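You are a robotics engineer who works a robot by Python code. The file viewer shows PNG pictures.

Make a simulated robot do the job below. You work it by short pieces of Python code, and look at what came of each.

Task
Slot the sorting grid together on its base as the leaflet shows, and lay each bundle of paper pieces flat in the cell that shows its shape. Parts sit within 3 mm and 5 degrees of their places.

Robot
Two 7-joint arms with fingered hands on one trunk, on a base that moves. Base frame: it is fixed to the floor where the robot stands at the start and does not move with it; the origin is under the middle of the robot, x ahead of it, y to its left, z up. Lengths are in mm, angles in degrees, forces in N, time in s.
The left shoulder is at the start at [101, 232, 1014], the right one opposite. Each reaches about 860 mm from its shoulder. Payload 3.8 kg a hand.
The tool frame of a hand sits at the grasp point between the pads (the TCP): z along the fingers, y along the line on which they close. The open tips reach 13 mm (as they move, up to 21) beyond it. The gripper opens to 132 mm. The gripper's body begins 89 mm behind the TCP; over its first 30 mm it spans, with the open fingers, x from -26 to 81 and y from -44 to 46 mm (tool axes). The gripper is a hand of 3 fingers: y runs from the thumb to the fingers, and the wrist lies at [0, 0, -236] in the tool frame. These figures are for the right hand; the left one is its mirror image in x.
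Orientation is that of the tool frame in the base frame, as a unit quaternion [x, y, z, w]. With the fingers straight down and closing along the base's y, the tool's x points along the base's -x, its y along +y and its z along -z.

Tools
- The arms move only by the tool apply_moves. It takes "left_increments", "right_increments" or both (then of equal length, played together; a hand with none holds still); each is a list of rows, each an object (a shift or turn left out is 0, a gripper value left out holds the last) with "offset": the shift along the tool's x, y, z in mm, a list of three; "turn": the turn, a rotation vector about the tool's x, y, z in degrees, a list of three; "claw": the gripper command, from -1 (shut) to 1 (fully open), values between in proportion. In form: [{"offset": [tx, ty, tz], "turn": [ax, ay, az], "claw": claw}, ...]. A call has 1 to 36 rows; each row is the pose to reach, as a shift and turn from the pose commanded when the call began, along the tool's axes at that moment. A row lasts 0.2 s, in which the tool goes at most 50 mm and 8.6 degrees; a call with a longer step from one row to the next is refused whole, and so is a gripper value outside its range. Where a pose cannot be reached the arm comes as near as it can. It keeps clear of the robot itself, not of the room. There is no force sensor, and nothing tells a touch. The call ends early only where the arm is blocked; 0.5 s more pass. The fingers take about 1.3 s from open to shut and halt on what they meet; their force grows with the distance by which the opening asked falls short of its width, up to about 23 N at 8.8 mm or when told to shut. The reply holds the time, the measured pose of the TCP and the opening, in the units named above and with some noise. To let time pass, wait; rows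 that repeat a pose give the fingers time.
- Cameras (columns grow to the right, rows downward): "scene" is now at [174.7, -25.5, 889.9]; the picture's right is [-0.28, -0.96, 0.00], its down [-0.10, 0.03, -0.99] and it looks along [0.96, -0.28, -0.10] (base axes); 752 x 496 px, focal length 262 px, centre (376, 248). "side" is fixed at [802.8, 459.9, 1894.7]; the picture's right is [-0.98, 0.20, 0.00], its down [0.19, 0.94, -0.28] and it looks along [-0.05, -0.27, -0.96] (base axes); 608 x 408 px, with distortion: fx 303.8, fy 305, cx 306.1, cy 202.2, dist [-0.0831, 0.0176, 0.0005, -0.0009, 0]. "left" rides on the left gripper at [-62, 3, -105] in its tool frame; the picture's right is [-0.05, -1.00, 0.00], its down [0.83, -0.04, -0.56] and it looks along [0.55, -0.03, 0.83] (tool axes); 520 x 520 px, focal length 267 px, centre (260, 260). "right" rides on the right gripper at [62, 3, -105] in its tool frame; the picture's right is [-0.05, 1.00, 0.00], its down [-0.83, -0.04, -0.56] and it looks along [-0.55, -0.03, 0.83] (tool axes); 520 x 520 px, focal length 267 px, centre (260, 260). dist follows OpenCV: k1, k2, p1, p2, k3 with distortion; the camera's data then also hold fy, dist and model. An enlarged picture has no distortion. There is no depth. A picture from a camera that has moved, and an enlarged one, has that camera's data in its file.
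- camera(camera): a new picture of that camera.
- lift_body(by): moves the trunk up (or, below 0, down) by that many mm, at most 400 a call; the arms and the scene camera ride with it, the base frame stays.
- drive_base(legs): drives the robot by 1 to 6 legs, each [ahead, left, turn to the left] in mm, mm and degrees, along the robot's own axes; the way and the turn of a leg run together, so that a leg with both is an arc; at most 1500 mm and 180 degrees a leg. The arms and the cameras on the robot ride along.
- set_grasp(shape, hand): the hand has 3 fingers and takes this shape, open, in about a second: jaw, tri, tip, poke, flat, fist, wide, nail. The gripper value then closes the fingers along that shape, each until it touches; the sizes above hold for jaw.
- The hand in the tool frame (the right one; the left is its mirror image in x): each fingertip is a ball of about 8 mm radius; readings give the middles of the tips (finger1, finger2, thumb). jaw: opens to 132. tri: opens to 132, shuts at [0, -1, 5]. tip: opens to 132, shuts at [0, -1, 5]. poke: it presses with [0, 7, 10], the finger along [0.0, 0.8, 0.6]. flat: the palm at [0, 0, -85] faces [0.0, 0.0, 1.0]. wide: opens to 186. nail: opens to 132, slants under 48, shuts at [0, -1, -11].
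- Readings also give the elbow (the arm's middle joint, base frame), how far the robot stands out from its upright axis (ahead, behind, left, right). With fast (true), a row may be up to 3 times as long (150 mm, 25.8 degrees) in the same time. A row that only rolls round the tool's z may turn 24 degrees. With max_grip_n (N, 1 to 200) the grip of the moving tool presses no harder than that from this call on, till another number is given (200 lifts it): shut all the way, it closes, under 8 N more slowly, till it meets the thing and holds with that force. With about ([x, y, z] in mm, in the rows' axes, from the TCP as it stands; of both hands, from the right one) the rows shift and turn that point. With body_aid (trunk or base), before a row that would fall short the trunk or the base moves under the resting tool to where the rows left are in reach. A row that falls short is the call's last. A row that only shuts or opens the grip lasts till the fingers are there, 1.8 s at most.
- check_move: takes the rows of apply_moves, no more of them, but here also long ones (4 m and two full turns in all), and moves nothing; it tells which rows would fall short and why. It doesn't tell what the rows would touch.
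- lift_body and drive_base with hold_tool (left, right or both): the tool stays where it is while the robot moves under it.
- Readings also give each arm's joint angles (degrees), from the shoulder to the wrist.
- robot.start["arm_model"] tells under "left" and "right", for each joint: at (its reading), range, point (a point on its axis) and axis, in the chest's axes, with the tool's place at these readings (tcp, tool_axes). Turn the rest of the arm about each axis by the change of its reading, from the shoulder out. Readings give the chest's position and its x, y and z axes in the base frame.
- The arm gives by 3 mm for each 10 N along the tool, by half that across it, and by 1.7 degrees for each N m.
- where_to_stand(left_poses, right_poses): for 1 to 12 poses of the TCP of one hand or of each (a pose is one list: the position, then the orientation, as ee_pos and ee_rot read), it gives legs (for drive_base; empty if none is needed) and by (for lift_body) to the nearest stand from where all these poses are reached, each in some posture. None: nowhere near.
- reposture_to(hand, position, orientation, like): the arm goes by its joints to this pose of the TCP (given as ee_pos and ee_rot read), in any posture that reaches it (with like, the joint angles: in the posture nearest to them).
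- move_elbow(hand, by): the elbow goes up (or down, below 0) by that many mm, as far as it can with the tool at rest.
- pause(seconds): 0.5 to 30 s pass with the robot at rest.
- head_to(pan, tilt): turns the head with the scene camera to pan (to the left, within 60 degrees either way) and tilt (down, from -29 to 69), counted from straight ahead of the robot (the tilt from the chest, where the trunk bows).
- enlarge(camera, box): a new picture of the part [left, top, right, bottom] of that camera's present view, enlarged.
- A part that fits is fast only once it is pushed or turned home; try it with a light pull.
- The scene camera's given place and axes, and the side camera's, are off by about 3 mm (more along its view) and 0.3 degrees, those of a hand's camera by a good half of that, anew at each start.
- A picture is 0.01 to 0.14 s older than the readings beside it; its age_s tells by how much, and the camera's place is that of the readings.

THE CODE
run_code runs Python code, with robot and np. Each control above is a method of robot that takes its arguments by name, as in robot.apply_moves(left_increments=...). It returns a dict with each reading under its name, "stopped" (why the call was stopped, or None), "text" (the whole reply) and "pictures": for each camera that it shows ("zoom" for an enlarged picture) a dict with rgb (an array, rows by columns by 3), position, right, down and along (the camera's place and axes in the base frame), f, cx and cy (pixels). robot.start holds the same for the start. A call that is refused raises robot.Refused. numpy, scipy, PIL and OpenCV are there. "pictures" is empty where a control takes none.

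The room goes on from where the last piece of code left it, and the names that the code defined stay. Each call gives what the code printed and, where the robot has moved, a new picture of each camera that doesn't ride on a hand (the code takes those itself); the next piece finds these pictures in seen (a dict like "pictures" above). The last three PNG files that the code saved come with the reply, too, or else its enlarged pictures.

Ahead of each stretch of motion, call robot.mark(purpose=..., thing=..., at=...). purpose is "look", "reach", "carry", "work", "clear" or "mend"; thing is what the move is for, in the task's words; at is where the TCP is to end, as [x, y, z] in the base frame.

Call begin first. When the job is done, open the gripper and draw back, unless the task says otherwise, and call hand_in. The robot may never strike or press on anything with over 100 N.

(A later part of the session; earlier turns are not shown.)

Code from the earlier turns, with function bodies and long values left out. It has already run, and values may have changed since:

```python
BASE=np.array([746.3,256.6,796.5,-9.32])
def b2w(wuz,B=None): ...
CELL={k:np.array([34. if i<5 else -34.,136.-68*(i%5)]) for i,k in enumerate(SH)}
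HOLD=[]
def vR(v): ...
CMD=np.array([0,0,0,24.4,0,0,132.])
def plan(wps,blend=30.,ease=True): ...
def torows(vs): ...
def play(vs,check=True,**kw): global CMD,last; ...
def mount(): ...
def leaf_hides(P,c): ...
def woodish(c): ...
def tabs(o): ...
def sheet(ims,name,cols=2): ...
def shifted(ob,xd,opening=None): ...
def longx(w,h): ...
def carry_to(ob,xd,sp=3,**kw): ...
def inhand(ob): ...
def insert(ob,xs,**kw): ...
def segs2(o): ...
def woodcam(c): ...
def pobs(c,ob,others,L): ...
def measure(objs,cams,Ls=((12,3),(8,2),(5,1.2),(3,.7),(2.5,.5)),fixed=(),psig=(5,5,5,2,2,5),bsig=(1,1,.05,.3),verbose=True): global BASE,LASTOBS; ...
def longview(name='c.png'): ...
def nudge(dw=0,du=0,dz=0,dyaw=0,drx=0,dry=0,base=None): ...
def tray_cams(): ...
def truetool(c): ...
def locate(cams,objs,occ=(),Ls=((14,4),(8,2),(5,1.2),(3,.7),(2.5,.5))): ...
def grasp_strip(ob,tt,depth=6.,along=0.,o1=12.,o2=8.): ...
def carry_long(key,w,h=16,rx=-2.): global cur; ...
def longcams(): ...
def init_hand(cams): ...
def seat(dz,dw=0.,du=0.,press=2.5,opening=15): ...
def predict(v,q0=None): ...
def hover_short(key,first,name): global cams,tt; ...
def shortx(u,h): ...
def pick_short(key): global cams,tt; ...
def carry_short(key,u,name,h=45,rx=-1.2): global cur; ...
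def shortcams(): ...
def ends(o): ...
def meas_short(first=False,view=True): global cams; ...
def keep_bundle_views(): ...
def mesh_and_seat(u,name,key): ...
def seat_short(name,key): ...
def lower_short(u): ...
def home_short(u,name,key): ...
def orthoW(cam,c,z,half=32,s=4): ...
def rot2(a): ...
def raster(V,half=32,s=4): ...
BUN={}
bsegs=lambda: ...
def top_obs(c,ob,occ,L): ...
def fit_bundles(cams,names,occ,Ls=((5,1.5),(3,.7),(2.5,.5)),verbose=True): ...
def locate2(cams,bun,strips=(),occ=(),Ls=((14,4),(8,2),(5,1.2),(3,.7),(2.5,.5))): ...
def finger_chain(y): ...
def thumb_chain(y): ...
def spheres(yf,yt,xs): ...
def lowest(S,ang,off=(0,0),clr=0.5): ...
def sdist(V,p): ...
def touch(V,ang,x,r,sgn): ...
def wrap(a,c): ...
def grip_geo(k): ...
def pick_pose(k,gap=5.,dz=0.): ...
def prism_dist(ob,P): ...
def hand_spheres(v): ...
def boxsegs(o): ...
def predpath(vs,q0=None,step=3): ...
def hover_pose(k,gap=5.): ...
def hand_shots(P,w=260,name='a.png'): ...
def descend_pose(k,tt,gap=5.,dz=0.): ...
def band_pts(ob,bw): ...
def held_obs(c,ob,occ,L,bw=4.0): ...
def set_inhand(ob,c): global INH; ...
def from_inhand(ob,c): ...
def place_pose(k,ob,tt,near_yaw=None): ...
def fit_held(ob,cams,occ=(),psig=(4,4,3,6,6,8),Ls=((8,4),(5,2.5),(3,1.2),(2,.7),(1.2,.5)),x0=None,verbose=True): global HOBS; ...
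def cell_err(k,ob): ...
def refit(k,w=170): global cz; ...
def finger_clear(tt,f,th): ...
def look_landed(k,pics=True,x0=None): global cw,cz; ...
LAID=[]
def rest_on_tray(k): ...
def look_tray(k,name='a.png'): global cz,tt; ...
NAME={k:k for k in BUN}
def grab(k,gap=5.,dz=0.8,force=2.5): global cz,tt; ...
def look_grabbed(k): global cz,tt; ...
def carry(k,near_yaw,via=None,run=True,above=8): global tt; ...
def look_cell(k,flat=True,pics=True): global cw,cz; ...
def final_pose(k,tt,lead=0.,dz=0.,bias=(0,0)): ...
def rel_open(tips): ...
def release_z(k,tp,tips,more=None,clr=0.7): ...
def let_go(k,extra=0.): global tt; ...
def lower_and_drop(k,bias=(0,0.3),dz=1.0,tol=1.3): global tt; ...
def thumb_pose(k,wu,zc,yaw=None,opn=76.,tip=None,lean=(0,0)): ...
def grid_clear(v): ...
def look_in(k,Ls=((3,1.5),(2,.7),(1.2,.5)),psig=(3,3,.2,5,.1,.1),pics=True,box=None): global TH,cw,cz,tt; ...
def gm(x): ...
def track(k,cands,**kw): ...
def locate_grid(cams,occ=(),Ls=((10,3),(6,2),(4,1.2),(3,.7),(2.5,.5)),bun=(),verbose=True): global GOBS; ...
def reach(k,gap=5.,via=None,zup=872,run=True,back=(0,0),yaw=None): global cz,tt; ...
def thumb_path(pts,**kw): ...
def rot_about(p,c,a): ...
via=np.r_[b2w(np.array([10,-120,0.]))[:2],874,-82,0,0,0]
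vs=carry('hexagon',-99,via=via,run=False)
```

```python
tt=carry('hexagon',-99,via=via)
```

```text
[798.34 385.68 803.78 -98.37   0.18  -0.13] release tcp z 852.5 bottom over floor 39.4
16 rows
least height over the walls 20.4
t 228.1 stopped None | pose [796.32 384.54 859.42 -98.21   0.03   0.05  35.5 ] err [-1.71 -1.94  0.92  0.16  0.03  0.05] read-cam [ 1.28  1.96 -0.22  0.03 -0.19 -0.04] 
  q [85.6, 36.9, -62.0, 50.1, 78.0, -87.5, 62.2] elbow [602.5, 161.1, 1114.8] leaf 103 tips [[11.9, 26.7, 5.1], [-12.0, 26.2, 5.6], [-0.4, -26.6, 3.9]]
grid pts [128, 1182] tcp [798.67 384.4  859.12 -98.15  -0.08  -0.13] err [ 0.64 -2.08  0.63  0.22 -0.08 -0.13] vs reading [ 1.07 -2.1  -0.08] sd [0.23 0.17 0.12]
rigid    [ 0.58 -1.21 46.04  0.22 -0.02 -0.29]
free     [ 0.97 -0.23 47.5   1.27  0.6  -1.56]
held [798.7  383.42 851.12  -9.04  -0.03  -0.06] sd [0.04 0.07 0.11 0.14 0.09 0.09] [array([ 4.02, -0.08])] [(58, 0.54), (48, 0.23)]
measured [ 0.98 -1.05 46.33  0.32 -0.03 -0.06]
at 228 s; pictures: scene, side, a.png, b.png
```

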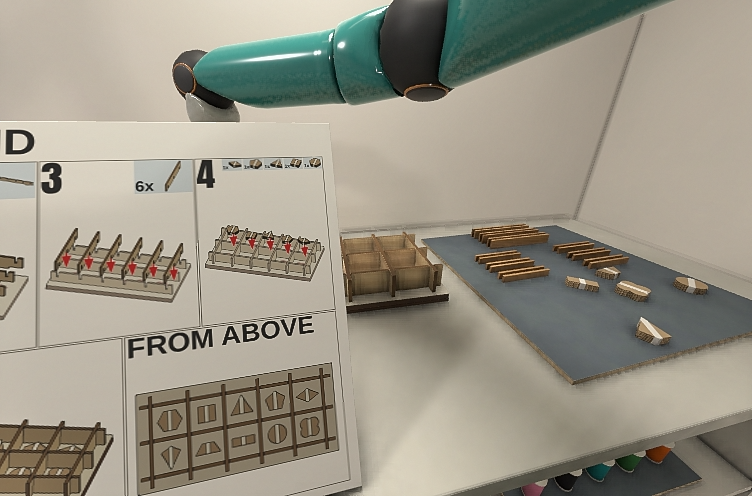

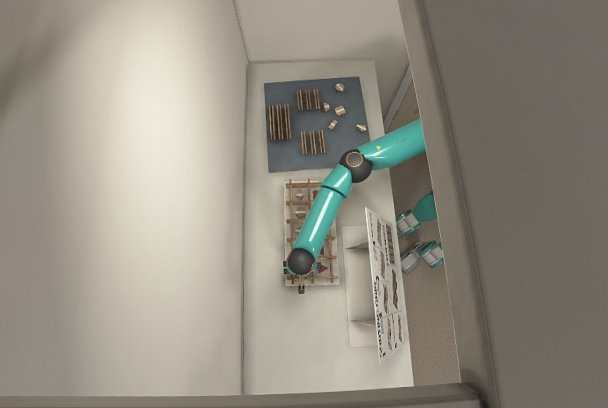

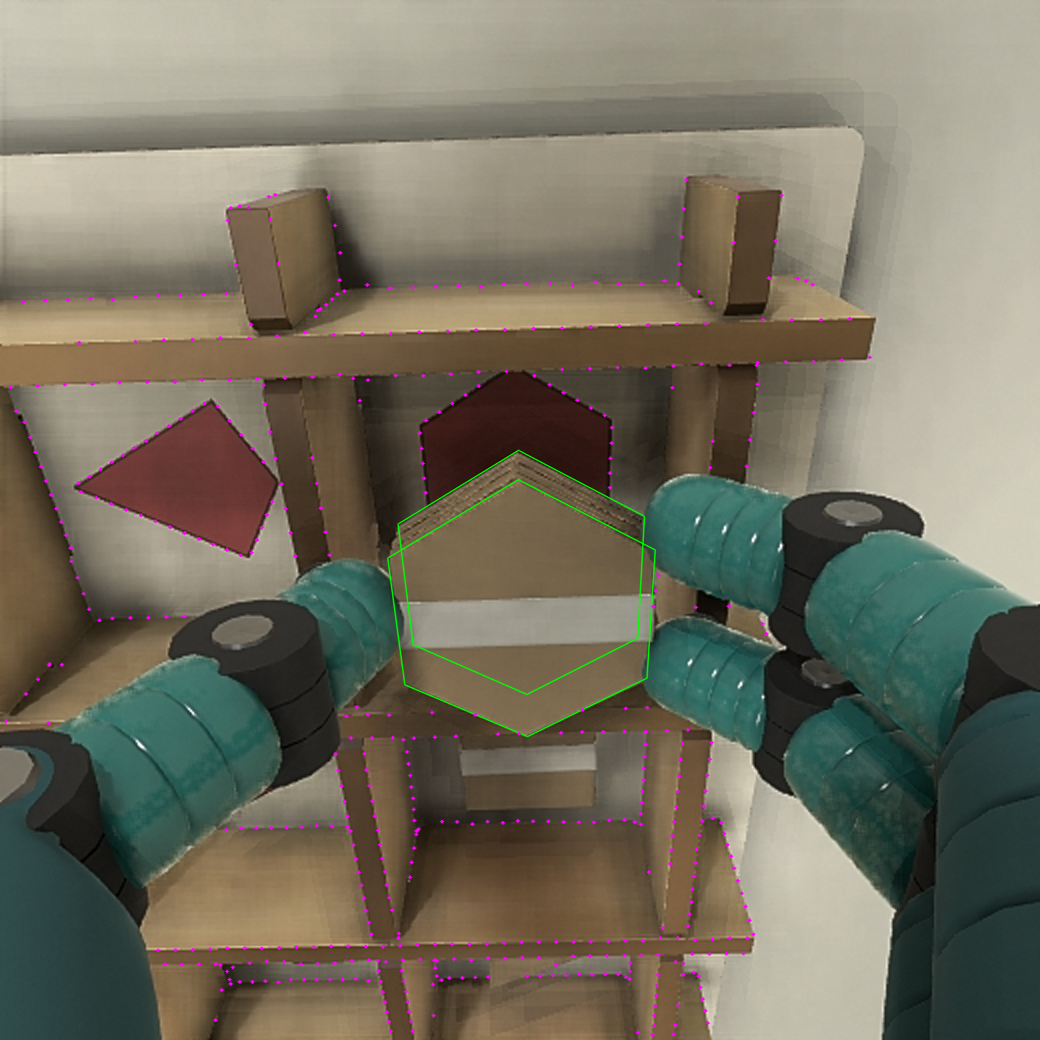

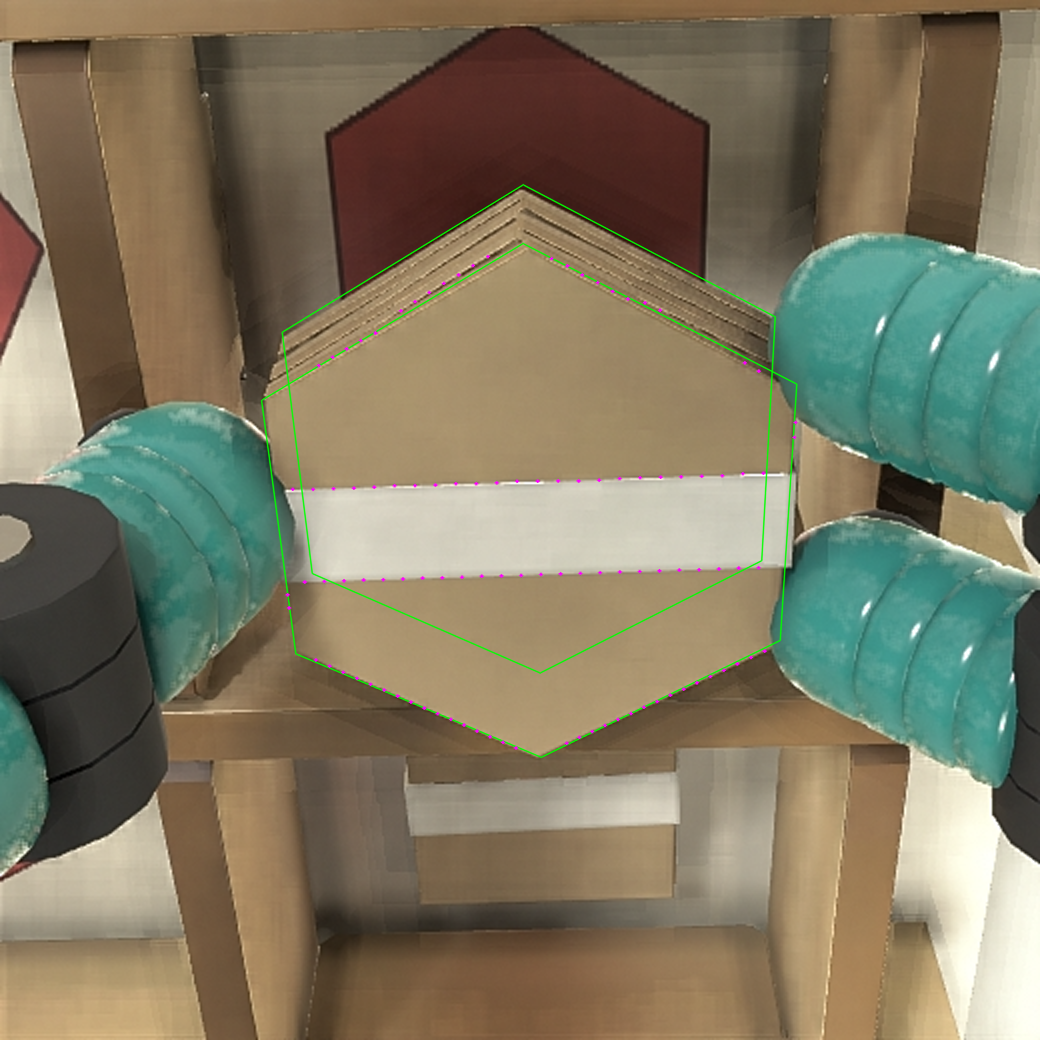

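```python
lower_and_drop('hexagon',bias=(-0.2,0.4),dz=1.3)
```

```text
to [797.61 387.42 853.17 -98.69   0.     0.     0.  ] bottom over floor 41.0
t 228.9 stopped None | pose [795.31 385.9  855.52 -98.77  -0.12   0.04  35.5 ] err [-2.31 -1.52  2.35 -0.08 -0.12  0.04] read-cam [ 2.19  0.9  -1.72  0.01 -0.11  0.06] 
  q [85.3, 36.5, -62.0, 50.0, 77.7, -87.1, 62.8] elbow [599.1, 164.7, 1111.7] leaf 100 tips [[11.9, 26.7, 5.1], [-12.0, 26.2, 5.6], [-0.4, -26.6, 3.9]]
grid pts [143, 1178] tcp [797.33 386.27 854.29 -98.65  -0.11  -0.11] err [-0.28 -1.15  1.12  0.04 -0.11 -0.11] vs reading [-0.17 -0.53  0.49] sd [0.22 0.17 0.11]
rigid    [-0.65  0.58 41.49 -0.18 -0.02 -0.1 ]
free     [-0.63  0.77 41.86  0.23  0.46 -0.88]
held [797.33 385.21 846.21  -9.61   0.04  -0.09] sd [0.03 0.07 0.11 0.14 0.09 0.09] [array([ 4.03, -0.04])] [(59, 0.42), (48, 0.29)]
measured [-0.66  0.5  41.42 -0.25  0.04 -0.09]
clear at release [2.9, 2.9, 2.9] off aim [-1.07  0.69]
t 229.9 stopped None | pose [795.3  386.03 855.41 -98.76  -0.11   0.06  44.5 ] err [-2.31 -1.39  2.24 -0.07 -0.11  0.06] read-cam [ 2.2   0.87 -1.71 -0.   -0.13  0.04] 
  q [85.3, 36.5, -62.0, 50.0, 77.7, -87.1, 62.8] elbow [599.1, 164.7, 1111.7] leaf 100 tips [[12.0, 29.3, 5.4], [-12.4, 30.1, 4.5], [-0.1, -30.9, 5.0]]
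grid pts [114, 1140] tcp [797.25 386.28 853.98 -98.65  -0.1   -0.13] err [-0.36 -1.14  0.81  0.05 -0.1  -0.13] vs reading [-0.25 -0.62  0.28] sd [0.22 0.18 0.13]
held [796.86 387.09 804.61  -9.47   0.04   0.03] sd [0.04 0.06 0.13 0.15 0.1  0.1 ] [array([4.  , 0.02])] [(74, 0.35), (48, 0.42)]
LANDED hexagon [-1.42  2.27 -0.18 -0.11  0.04  0.03]
drift in tool x,y, yaw [ 1.86 -0.82  0.14] [[11.9, 26.7, 5.1], [-12.0, 26.2, 5.6], [-0.4, -26.6, 3.9]] -> [[12.0, 29.3, 5.4], [-12.4, 30.1, 4.5], [-0.1, -30.9, 5.0]]
at 230 s; pictures: scene, side, a.png, b.png
```

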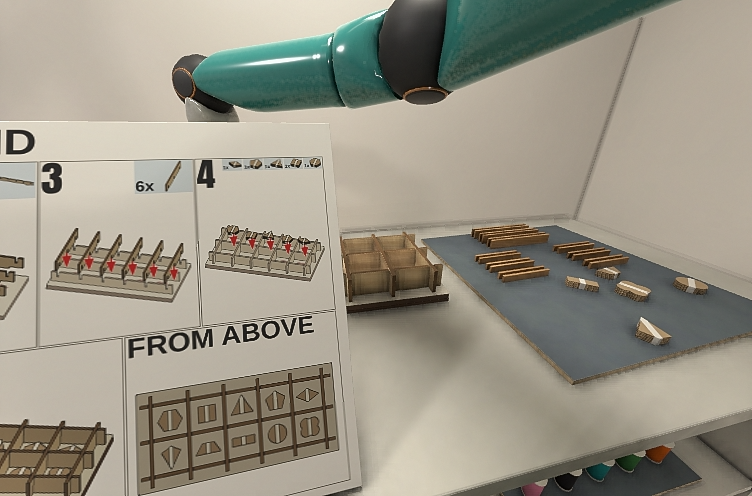

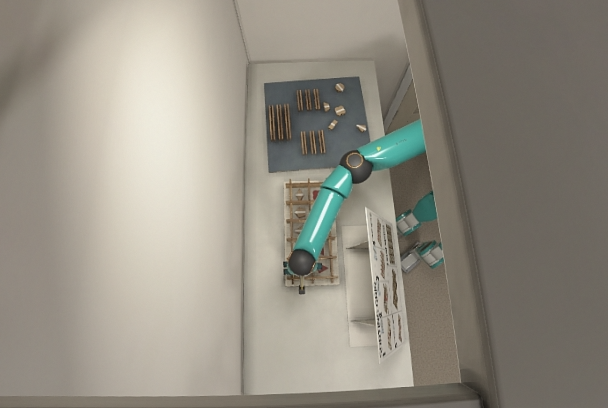

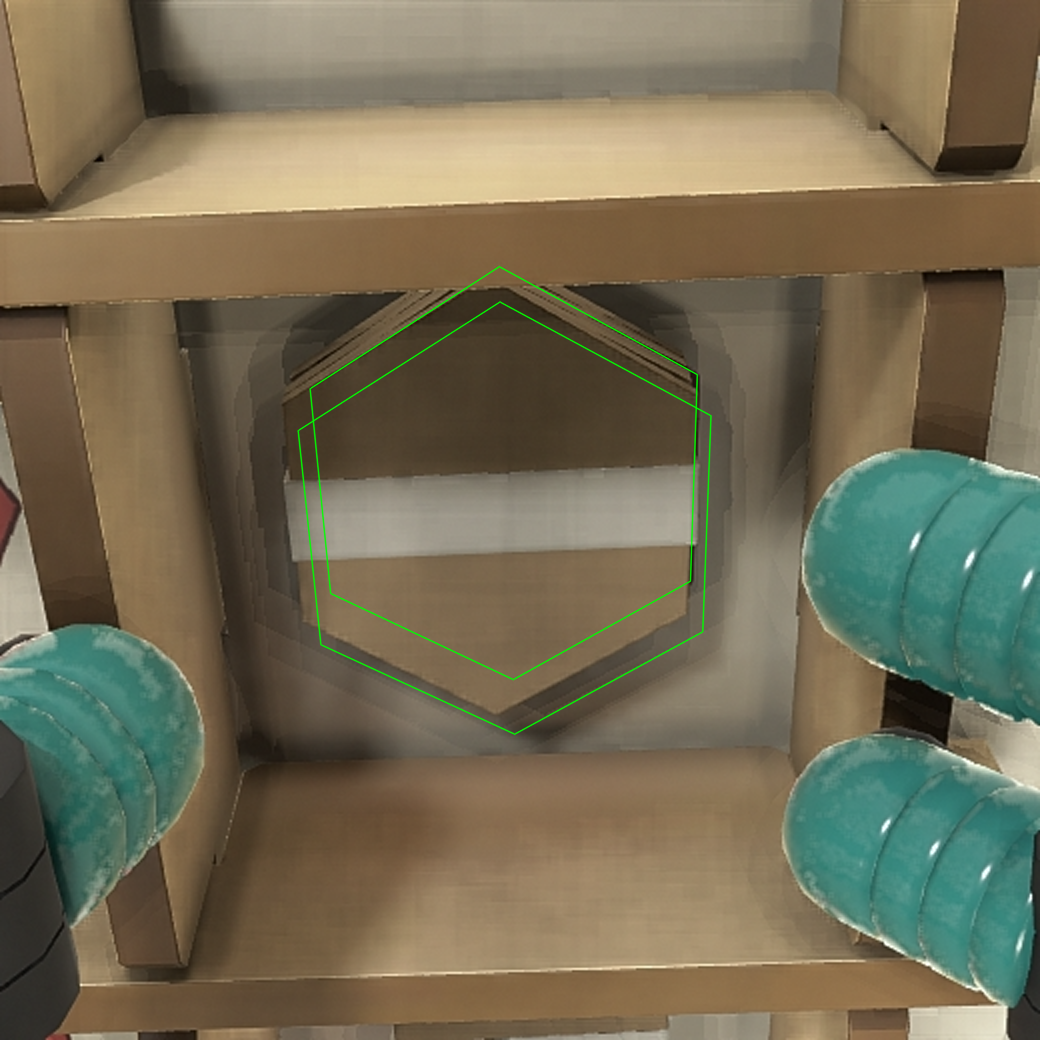

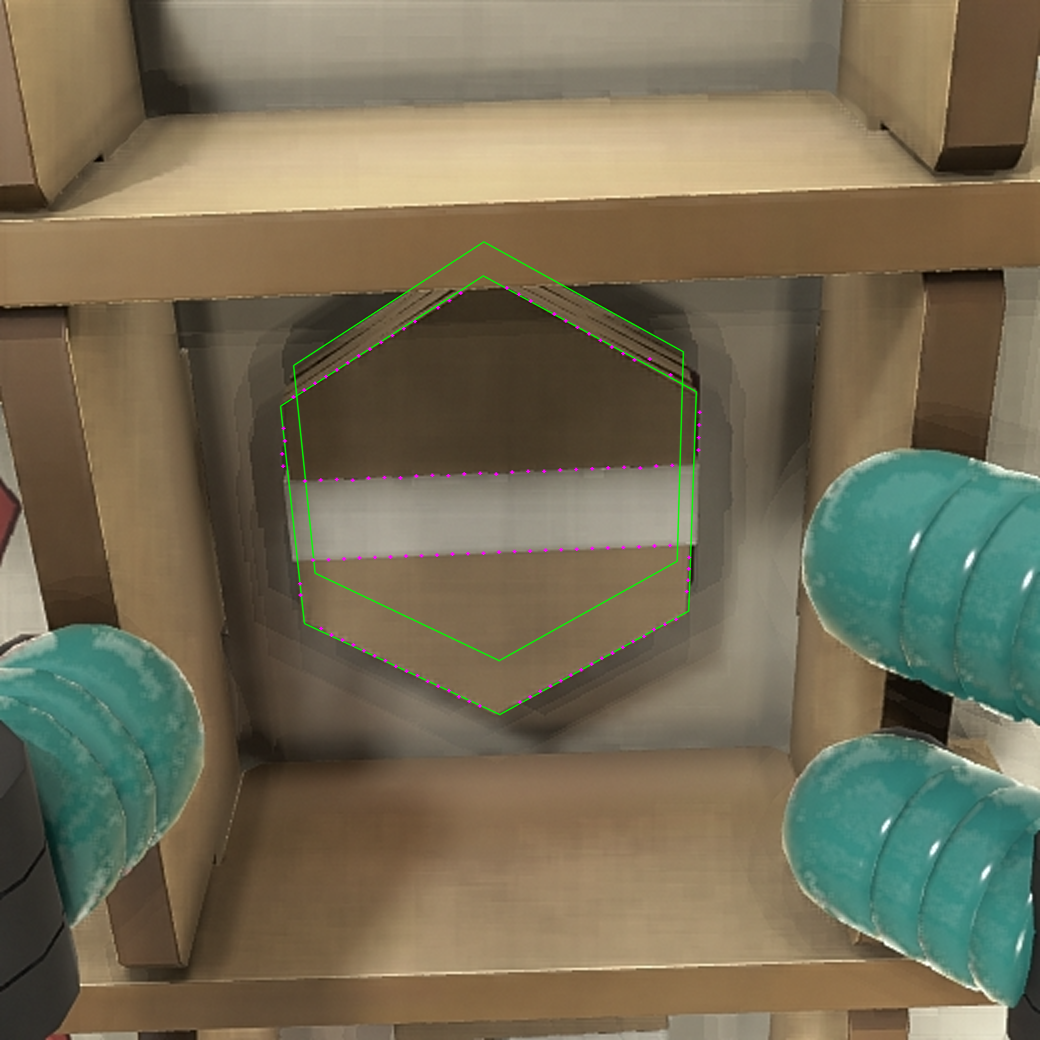

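```python
k='hexagon'; e=cell_err(k,BUN[k])
def thumb_in(k,wu,yaw=None,z=27,run=True,purpose='mend',lean=(0,0)):
    hv=thumb_pose(k,wu,z,yaw=yaw,opn=132,lean=lean); hv[:3]-=[-0.4,-0.8,1.6]
    up=CMD.copy(); up[2]=max(CMD[2]+6,860); up[6]+=8; w2=hv.copy(); w2[2]=862; w2[6]=124
    w2[:3]-=vR(hv)[:,1]*4
    vs=plan([(up,10,6),(w2,14,12),(hv,14)])
    D=np.array([CMD]+vs); cl=min(min(grid_clear(D[i]*(1-t)+D[i+1]*t+[0,0,1.5,0,0,0,0])) for i in range(len(vs)) for t in (.5,1)); print(len(vs),'rows; clear of the grid',cl,hv)
    if not run: predpath(vs); print(robot.check_move(right_increments=torows(vs))['text']); return vs
    assert cl>1
    robot.mark(purpose=purpose,thing=NAME[k]+' bundle of paper pieces',at=thumb_pose(k,(0,0),19.5,yaw=yaw,opn=132,lean=lean)[:3].round(1).tolist())
    r=play(vs)
    if r is not None: track(k,[(0,0,0)])
vs=thumb_in(k,e[:2],run=False)
print(robot.check_move(right_increments=torows([thumb_pose(k,(3,3),16,opn=132)]))['text'])
```

```text
9 rows; clear of the grid 6.6 [871.27 375.69 828.2  -99.36   0.     0.   132.  ]
0 [802. 387. 860. -99.] q [ 86.  36. -62.  48.  78. -88.  61.] e 0.0 elb [ 599.  168. 1115.] [np.float64(121.0), np.float64(102.0), np.float64(197.0)]
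3 [839. 381. 861. -99.] q [ 92.  27. -62.  21.  78. -85.  46.] e 0.0 elb [ 584.  227. 1129.] [np.float64(91.0), np.float64(87.0), np.float64(234.0)]
6 [869. 376. 849. -99.] q [ 94.  24. -82.  11.  99. -79.  40.] e 14.9 elb [ 577.  244. 1129.] [np.float64(86.0), np.float64(82.0), np.float64(248.0)]
8 [871. 376. 828. -99.] q [ 93.  24. -87.  11. 103. -76.  39.] e 18.3 elb [ 576.  242. 1118.] [np.float64(76.0), np.float64(71.0), np.float64(244.0)]
right hand would fall short: row 5, 6, 7, 8, 9 (row 5: the arm is stretched; short by 8.0 mm and 0.0 degrees; the last pose is in reach with the trunk moved by -50.0 mm; with body_aid the robot looks for a place from which the rows are in reach)
right fingertips at the last pose, as now bent (base frame): [[902.0, 383.0, 825.0], [898.0, 359.0, 825.0], [840.0, 381.0, 826.0]]
right hand would fall short: row 1 (row 1: the arm is stretched; short by 41.0 mm and 0.0 degrees; the last pose is in reach with the trunk moved by -50.0 mm; with body_aid the robot looks for a place from which the rows are in reach)
right fingertips at the last pose, as now bent (base frame): [[906.0, 382.0, 816.0], [902.0, 359.0, 816.0], [844.0, 380.0, 817.0]]
at 230 s; pictures: scene, side
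```

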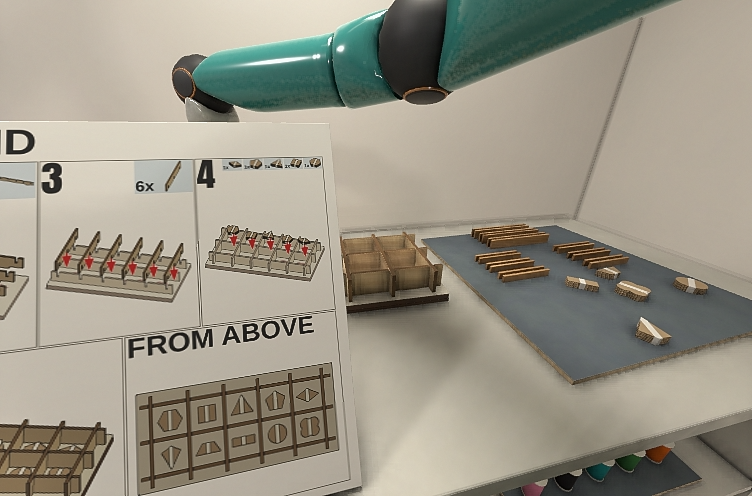

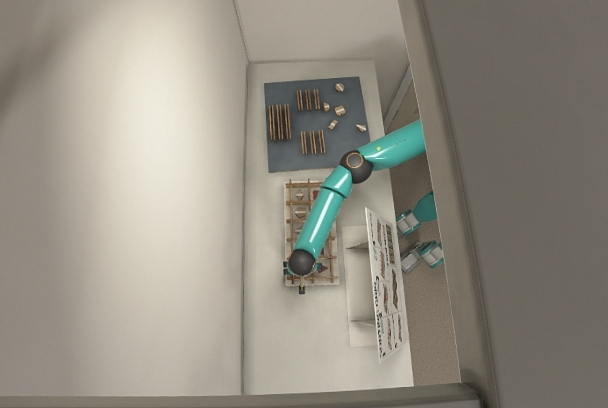

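```python
for yw in (-145,-152,-158):
    v=thumb_pose(k,(0,0),18,yaw=yw,opn=132); print(yw,v[:3],grid_clear(v)); predict(v)
vs=thumb_in(k,e[:2],yaw=-152,run=False)
```

```text
-145 [840 323 820] [46.5, 29.7, 16.8]
q [ 82.  37. -60.  38.  77. -83.  96.] e 0.0 elbow [ 598.  153. 1098.] wrist [ 840.  323. 1056.] clear upper/fore/hand [np.float64(125.0), np.float64(110.0), np.float64(245.0)]
-152 [833 318 820] [35.1, 20.8, 16.2]
q [ 81.  40. -59.  44.  76. -84. 105.] e 0.0 elbow [ 599.  136. 1095.] wrist [ 833.  318. 1056.] clear upper/fore/hand [np.float64(139.0), np.float64(119.0), np.float64(238.0)]
-158 [825 315 820] [24.5, 17.0, 16.0]
q [ 79.  42. -58.  49.  76. -85. 114.] e 0.0 elbow [ 599.  123. 1092.] wrist [ 825.  315. 1056.] clear upper/fore/hand [np.float64(151.0), np.float64(124.0), np.float64(231.0)]
Traceback (most recent call last):
  File "code135", line 3, in <module>
    vs=thumb_in(k,e[:2],yaw=-152,run=False)
  File "code134", line 3, in thumb_in
    hv=thumb_pose(k,wu,z,yaw=yaw,opn=132,lean=lean); hv[:3]-=[-0.4,-0.8,1.6]
                                                     ^^^^^^^^^^^^^^^^^^^^^^^
numpy._core._exceptions._UFuncOutputCastingError: Cannot cast ufunc 'subtract' output from dtype('float64') to dtype('int64') with casting rule 'same_kind'
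at 230 s; pictures: none, as the robot has not moved
```

```python
def thumb_pose(k,wu,zc,yaw=None,opn=76.,tip=None,lean=(0,0)):
    v=np.array([0,0,0,BASE[3]-90 if yaw is None else yaw,lean[0],lean[1],opn],float); tip=np.array([0,-(opn/2+9),4.]) if tip is None else np.array(tip,float)
    v[:3]=b2w(np.r_[CELL[k]+wu,zc])-vR(v)@tip; return v
vs=thumb_in(k,e[:2],yaw=-152,run=False)
if robot.check_move(right_increments=torows(vs))['text'].startswith('every'): thumb_in(k,e[:2],yaw=-152)
```

```text
11 rows; clear of the grid 6.6 [ 832.47  321.67  828.2  -152.      0.      0.    132.  ]
0 [ 798.  386.  860. -100.] q [ 86.  37. -62.  50.  78. -88.  64.] e 0.0 elb [ 599.  163. 1114.] [np.float64(124.0), np.float64(103.0), np.float64(194.0)]
3 [ 811.  362.  861. -120.] q [ 85.  39. -60.  49.  78. -88.  81.] e 0.0 elb [ 601.  149. 1114.] [np.float64(136.0), np.float64(114.0), np.float64(210.0)]
6 [ 826.  334.  862. -144.] q [ 84.  41. -59.  48.  77. -88. 102.] e 0.0 elb [ 603.  136. 1114.] [np.float64(148.0), np.float64(127.0), np.float64(229.0)]
9 [ 832.  323.  838. -152.] q [ 82.  40. -59.  45.  77. -86. 107.] e 0.0 elb [ 601.  135. 1103.] [np.float64(144.0), np.float64(123.0), np.float64(237.0)]
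10 [ 832.  322.  828. -152.] q [ 81.  40. -59.  44.  76. -85. 106.] e 0.0 elb [ 600.  137. 1098.] [np.float64(140.0), np.float64(119.0), np.float64(237.0)]
every row is in reach
right fingertips at the last pose, as now bent (base frame): [[857.0, 301.0, 825.0], [836.0, 290.0, 825.0], [817.0, 349.0, 826.0]]
11 rows; clear of the grid 6.6 [ 832.47  321.67  828.2  -152.      0.      0.    132.  ]
t 232.5 stopped None | pose [ 830.19  322.78  830.63 -151.88    0.03   -0.05  131.8 ] err [-2.28  1.11  2.43  0.12  0.03 -0.05] read-cam [ 1.21 -2.18 -1.13  0.01 -0.03  0.05] 
  q [81.0, 39.8, -59.0, 44.6, 76.3, -84.8, 106.0] elbow [597.0, 137.0, 1099.6] leaf 121 tips [[12.4, 74.3, 4.8], [-11.8, 73.8, 5.4], [-0.4, -75.3, 4.3]]
grid pts [14, 1116] tcp [ 831.58  320.96  830.09 -151.85   -0.08    0.12] err [-0.89 -0.7   1.89  0.15 -0.08  0.12] vs reading [0.18 0.36 0.59] sd [0.17 0.16 0.11]
held [796.65 387.46 804.62  -9.98  -0.09  -0.05] sd [0.12 0.04 0.13 0.19 0.09 0.1 ] [array([4.04, 0.04])] [(41, 0.31), (24, 0.58)]
BUNDLE hexagon [-1.7   2.6  -0.62] thumb [-2.57  2.16 26.88]
TRACKED hexagon [-1.28  2.67 -0.54] score 79 thumb [-2.57  2.16 26.88]
at 232 s; pictures: scene, side, a.png
```

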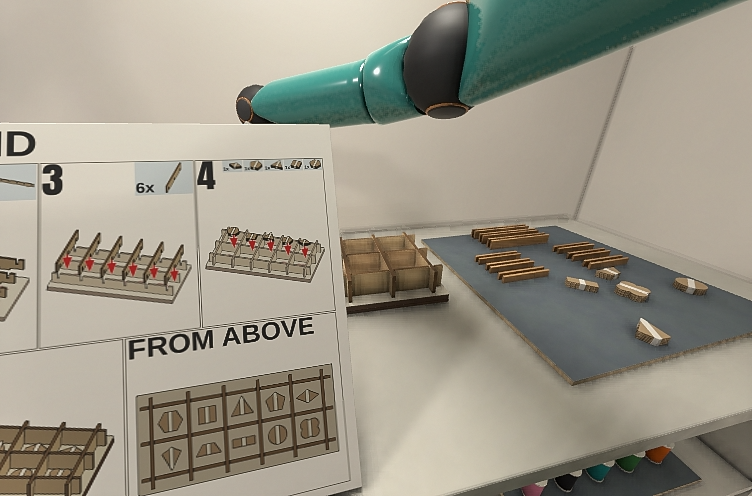

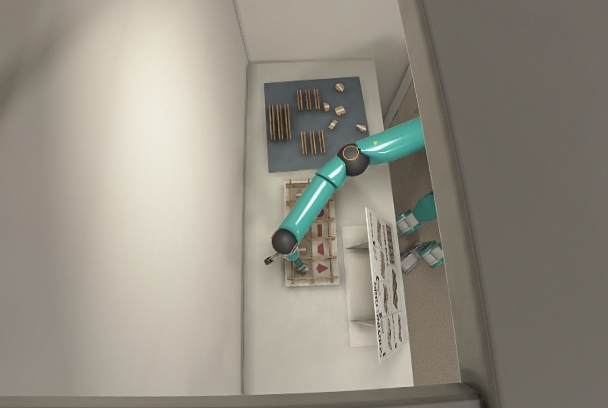

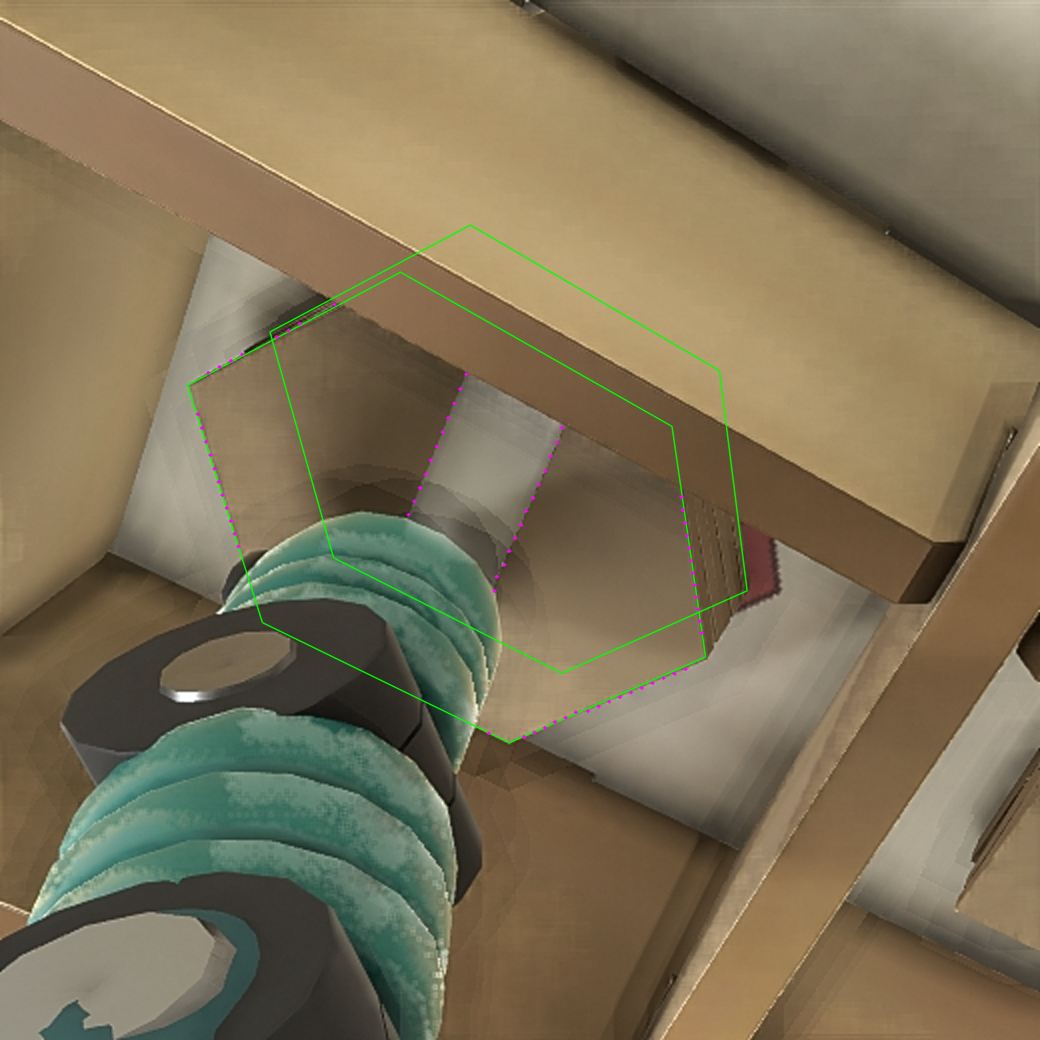

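```python
def slide(k,d=None,zp=19.2,extra=0.6):
    e=cell_err(k,BUN[k]); d=-e[:2] if d is None else np.array(d,float); dd=d*(1+extra/np.linalg.norm(d)); p=TH[:2].copy()
    n=max(2,int(np.ceil(np.linalg.norm(dd)/3.5)))
    r=thumb_path([(*p,22),(*p,zp)]+[(*(p+dd*(i+1)/n),zp) for i in range(n)])
    track(k,[(d[0]*t+a,d[1]*t+b,0) for t in (0,.5,1,1.3) for a,b in ((0,0),(.8,0),(-.8,0),(0,.8),(0,-.8))])
slide('hexagon',d=(1.45,-2.5))
```

```text
t 233.5 stopped None | pose [ 832.64  318.8   823.   -151.93    0.2     0.08  131.8 ] err [-1.08  0.4   2.48  0.07  0.2   0.08] read-cam [ 0.96  0.2   0.6   0.06 -0.09 -0.05] 
  q [80.5, 39.4, -58.9, 43.1, 76.2, -84.0, 104.8] elbow [599.5, 137.5, 1097.8] leaf 119 tips [[12.4, 74.3, 4.8], [-11.8, 73.8, 5.4], [-0.4, -75.3, 4.3]]
grid pts [0, 947] tcp [ 834.    317.2   822.68 -151.95    0.06    0.16] err [ 0.29 -1.21  2.16  0.05  0.06  0.16] vs reading [ 0.4  -1.8  -0.92] sd [0.17 0.16 0.12]
held [797.07 387.46 804.8   -9.89  -0.19  -0.02] sd [3.  3.  0.2 5.  0.1 0.1] [] []
BUNDLE hexagon [-1.28  2.67 -0.54] thumb [ 0.52 -1.08 19.66]
TRACKED hexagon [ 0.93 -0.01 -1.42] score 56 thumb [ 0.52 -1.08 19.66]
at 234 s; pictures: scene, side, a.png
```

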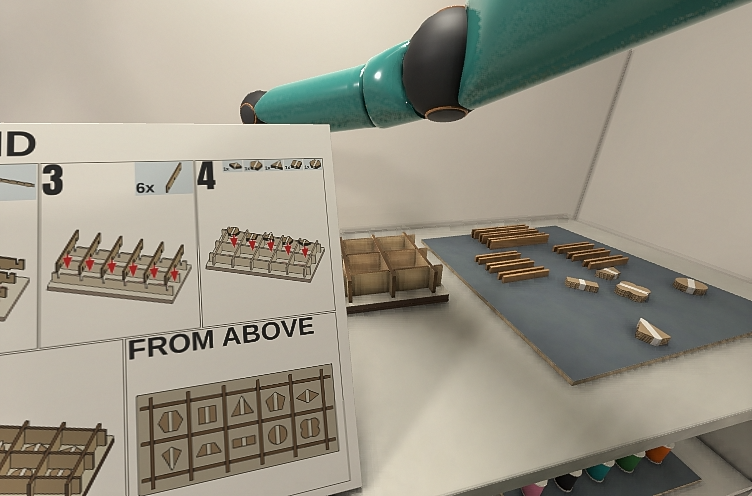

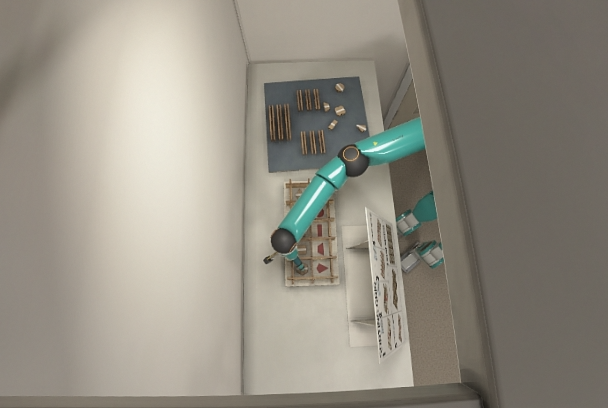

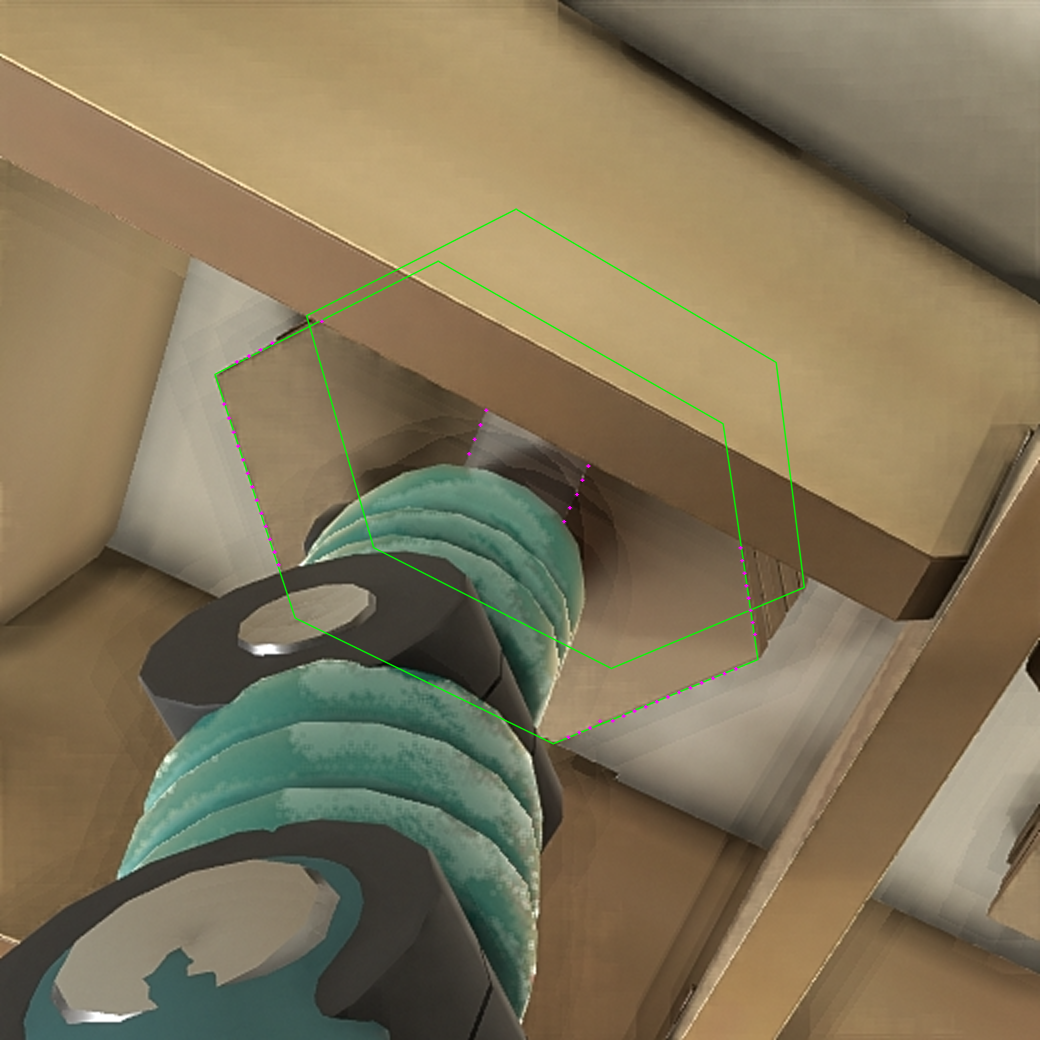

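```python
tt=reach('quatre',zup=876); print(pick_pose('quatre'))
```

```text
19 rows [ 520.2  -214.31  822.    -78.62    0.      0.     46.65]
clear of the grid 17.7
t 237.8 stopped None | pose [ 518.31 -215.01  824.15  -78.76    0.36   -0.05   47.5 ] err [-1.9  -0.7   2.15 -0.13  0.36 -0.05] read-cam [ 1.39  0.81 -0.15  0.11 -0.18 -0.09] 
  q [42.4, 126.8, -98.4, 108.5, 128.6, -27.3, -21.2] elbow [377.2, -162.8, 1319.4] leaf 364 tips [[11.7, 31.3, 5.0], [-12.1, 31.7, 5.1], [0.1, -31.4, 3.6]]
located 181 pts; tcp [ 519.51 -215.45  824.27  -78.72    0.38   -0.1 ] err [-0.69 -1.14  2.27 -0.1   0.38 -0.1 ] vs reading [-0.19 -1.25  0.27] sd [0.2  0.17 0.08]
held [ 519.75 -215.28  795.     11.71   -0.      0.01] sd [0.03 0.04 0.05 0.14 0.05 0.05] [array([3.89, 0.15])] [(102, 0.12), (46, 0.73)]
refit by [ 0.05 -0.01  0.    0.33]
[ 520.55 -215.11  802.65  -78.29    0.      0.     46.65]
at 238 s; pictures: scene, side, a.png
```

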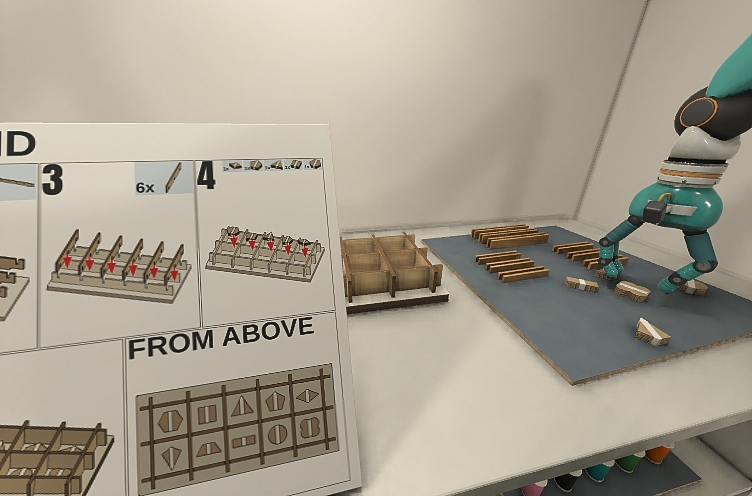

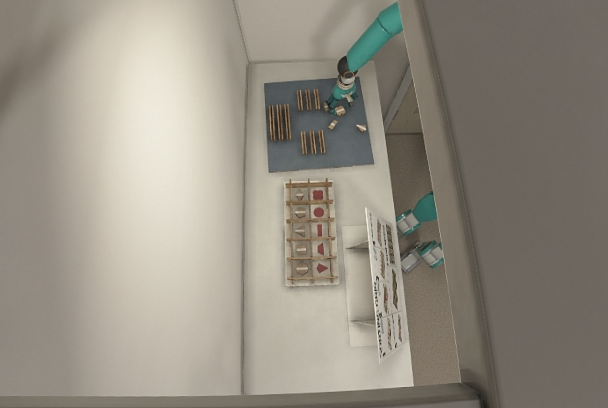

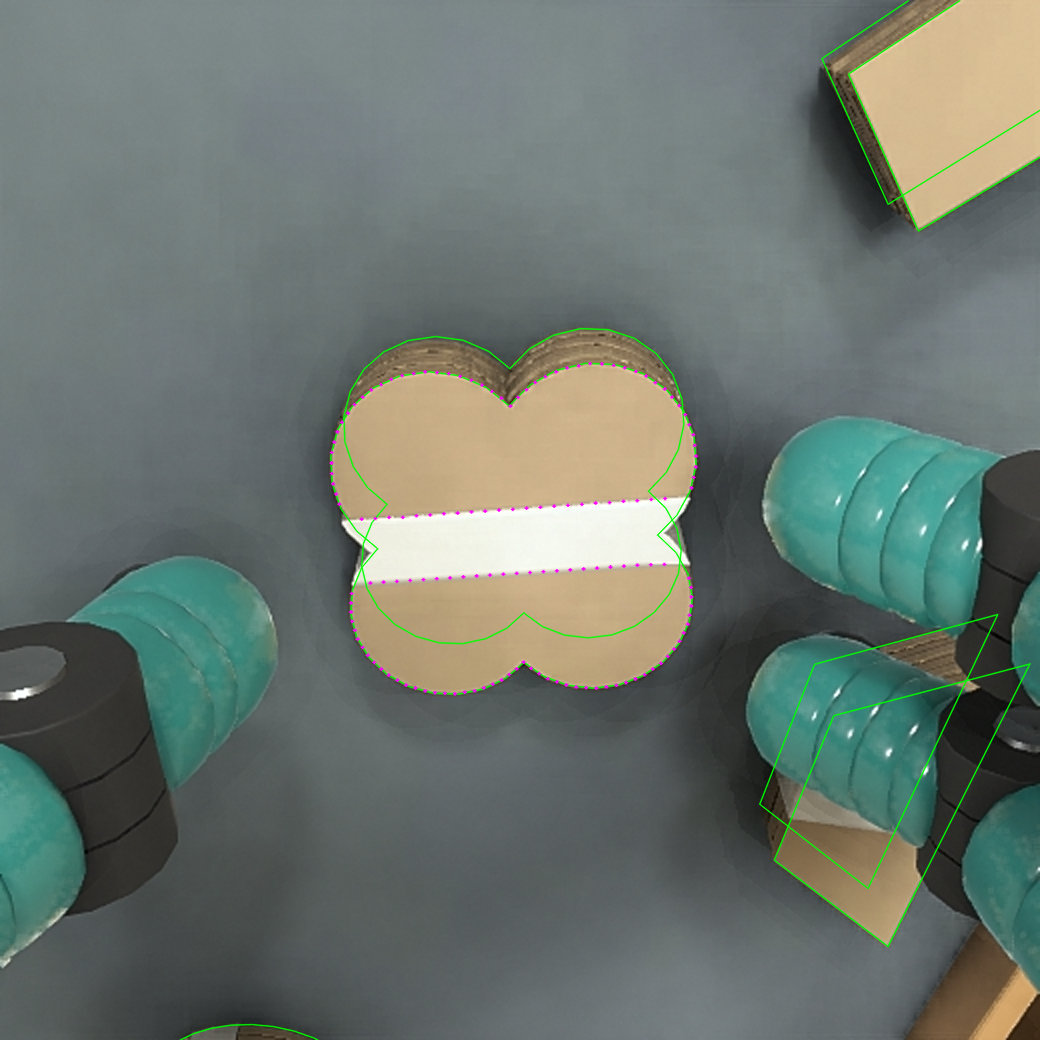

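```python
def tray_clear(v,skip):
    P,rr=hand_spheres(v); H=list(HOLD.values() if isinstance(HOLD,dict) else HOLD)
    out={j:round(float((prism_dist(BUN[j],P)-rr).min()),1) for j in BUN if j not in LAID and j!=skip}
    out['rails']=round(float(min((prism_dist(o,P)-rr).min() for o in H)),1); return out
cl=tray_clear(pick_pose('quatre',5,0.8),'quatre'); print(cl)
if min(cl.values())>2: tt=grab('quatre')
```

```text
{'circle': 77.6, 'trapezoid': 4.8, 'rect': 11.1, 'kite': 78.0, 'rails': 27.4}
t 239.7 stopped None | pose [ 521.03 -214.97  804.08  -78.16    0.25    0.01   35.8 ] err [-0.21 -1.    2.9   0.03  0.25  0.01] read-cam [ 0.97  1.57  0.42  0.02  0.09 -0.14] 
  q [41.8, 123.5, -99.2, 106.9, 127.9, -25.0, -20.7] elbow [386.5, -166.6, 1303.0] leaf 364 tips [[11.7, 25.8, 4.7], [-11.9, 26.2, 4.8], [0.4, -26.6, 4.4]]
located 99 pts; tcp [ 522.11 -214.98  804.3   -78.18    0.4    -0.09] err [ 0.87 -1.    3.12  0.01  0.4  -0.09] vs reading [ 0.11 -1.58 -0.2 ] sd [0.15 0.22 0.1 ]
held [ 521.94 -214.99  795.39   11.05    0.03    0.05] sd [0.04 0.16 0.25 0.14 0.31 0.26] [array([3.9 , 0.16])] [(84, 0.18), (46, 0.71)]
held [ 521.94 -215.05  795.3    11.05   -0.02    0.01] sd [0.03 0.07 0.12 0.13 0.09 0.09] [array([3.9 , 0.15])] [(84, 0.17), (46, 0.72)]
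moved by [ 2.19  0.24  0.3  -0.66]
at 240 s; pictures: scene, side, a.png
```

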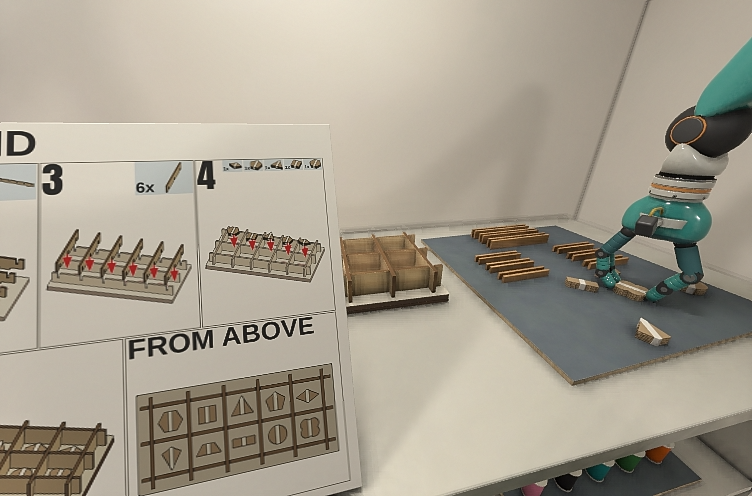

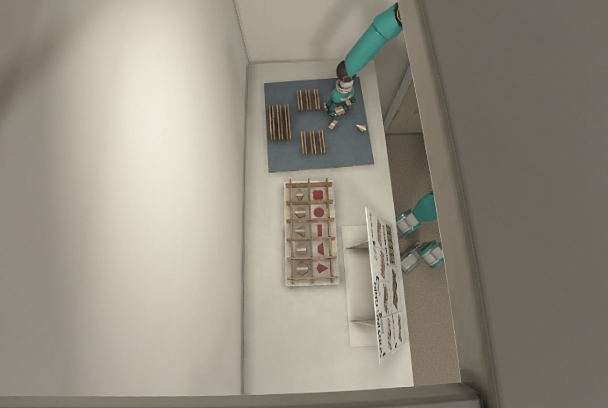

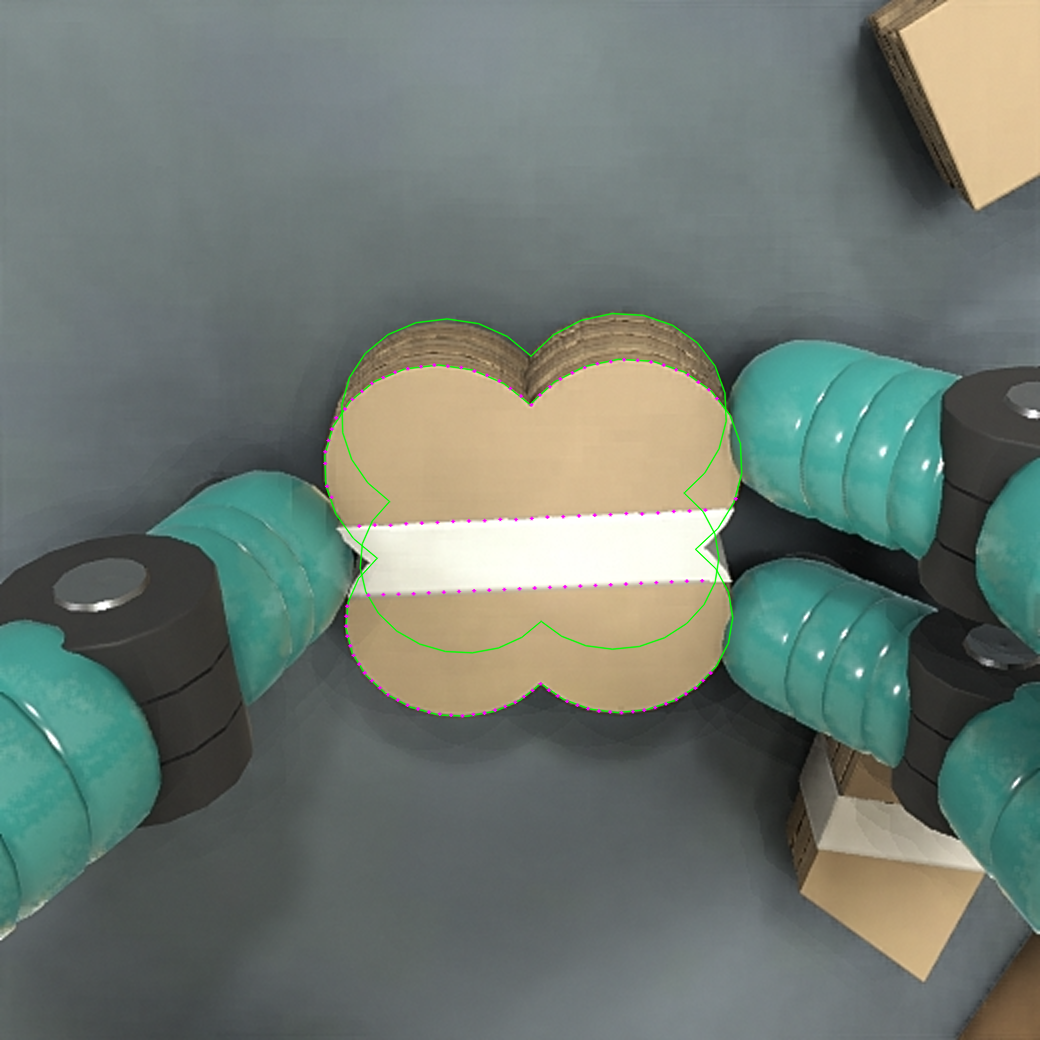

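```python
tt=carry('quatre',-99)
```

```text
[686.76 127.3  804.3  -98.59   0.4   -0.09] release tcp z 852.5 bottom over floor 38.7
13 rows
least height over the walls 21.8
t 242.8 stopped None | pose [684.44 129.05 860.79 -98.26  -0.11   0.07   0.  ] err [-2.02  0.95  2.3   0.33 -0.11  0.07] read-cam [-0.14 -0.65  1.11 -0.01  0.03 -0.15] 
  q [53.0, 85.2, -48.3, 108.9, 85.6, -79.7, 70.0] elbow [519.3, -114.5, 1152.8] leaf 178 tips [[11.3, 6.7, 4.6], [-11.2, 6.5, 4.3], [-0.1, -5.1, 4.1]]
grid pts [155, 519] tcp [685.2  127.24 860.79 -98.27   0.05  -0.11] err [-1.25 -0.85  2.31  0.32  0.05 -0.11] vs reading [ 0.9  -1.16 -1.11] sd [0.19 0.28 0.15]
rigid    [-1.47 -0.31 46.99  0.32 -0.04 -0.34]
free     [ -0.95   1.63  51.62  -2.52 -12.24  -2.77]
held [684.69 124.57 851.83 -10.77  -0.    -0.01] sd [0.08 0.15 0.2  0.24 0.1  0.1 ] [] [(7, 0.53)]
measured [-1.42 -2.99 47.03 -1.41 -0.   -0.01]
at 243 s; pictures: scene, side, a.png, b.png
```

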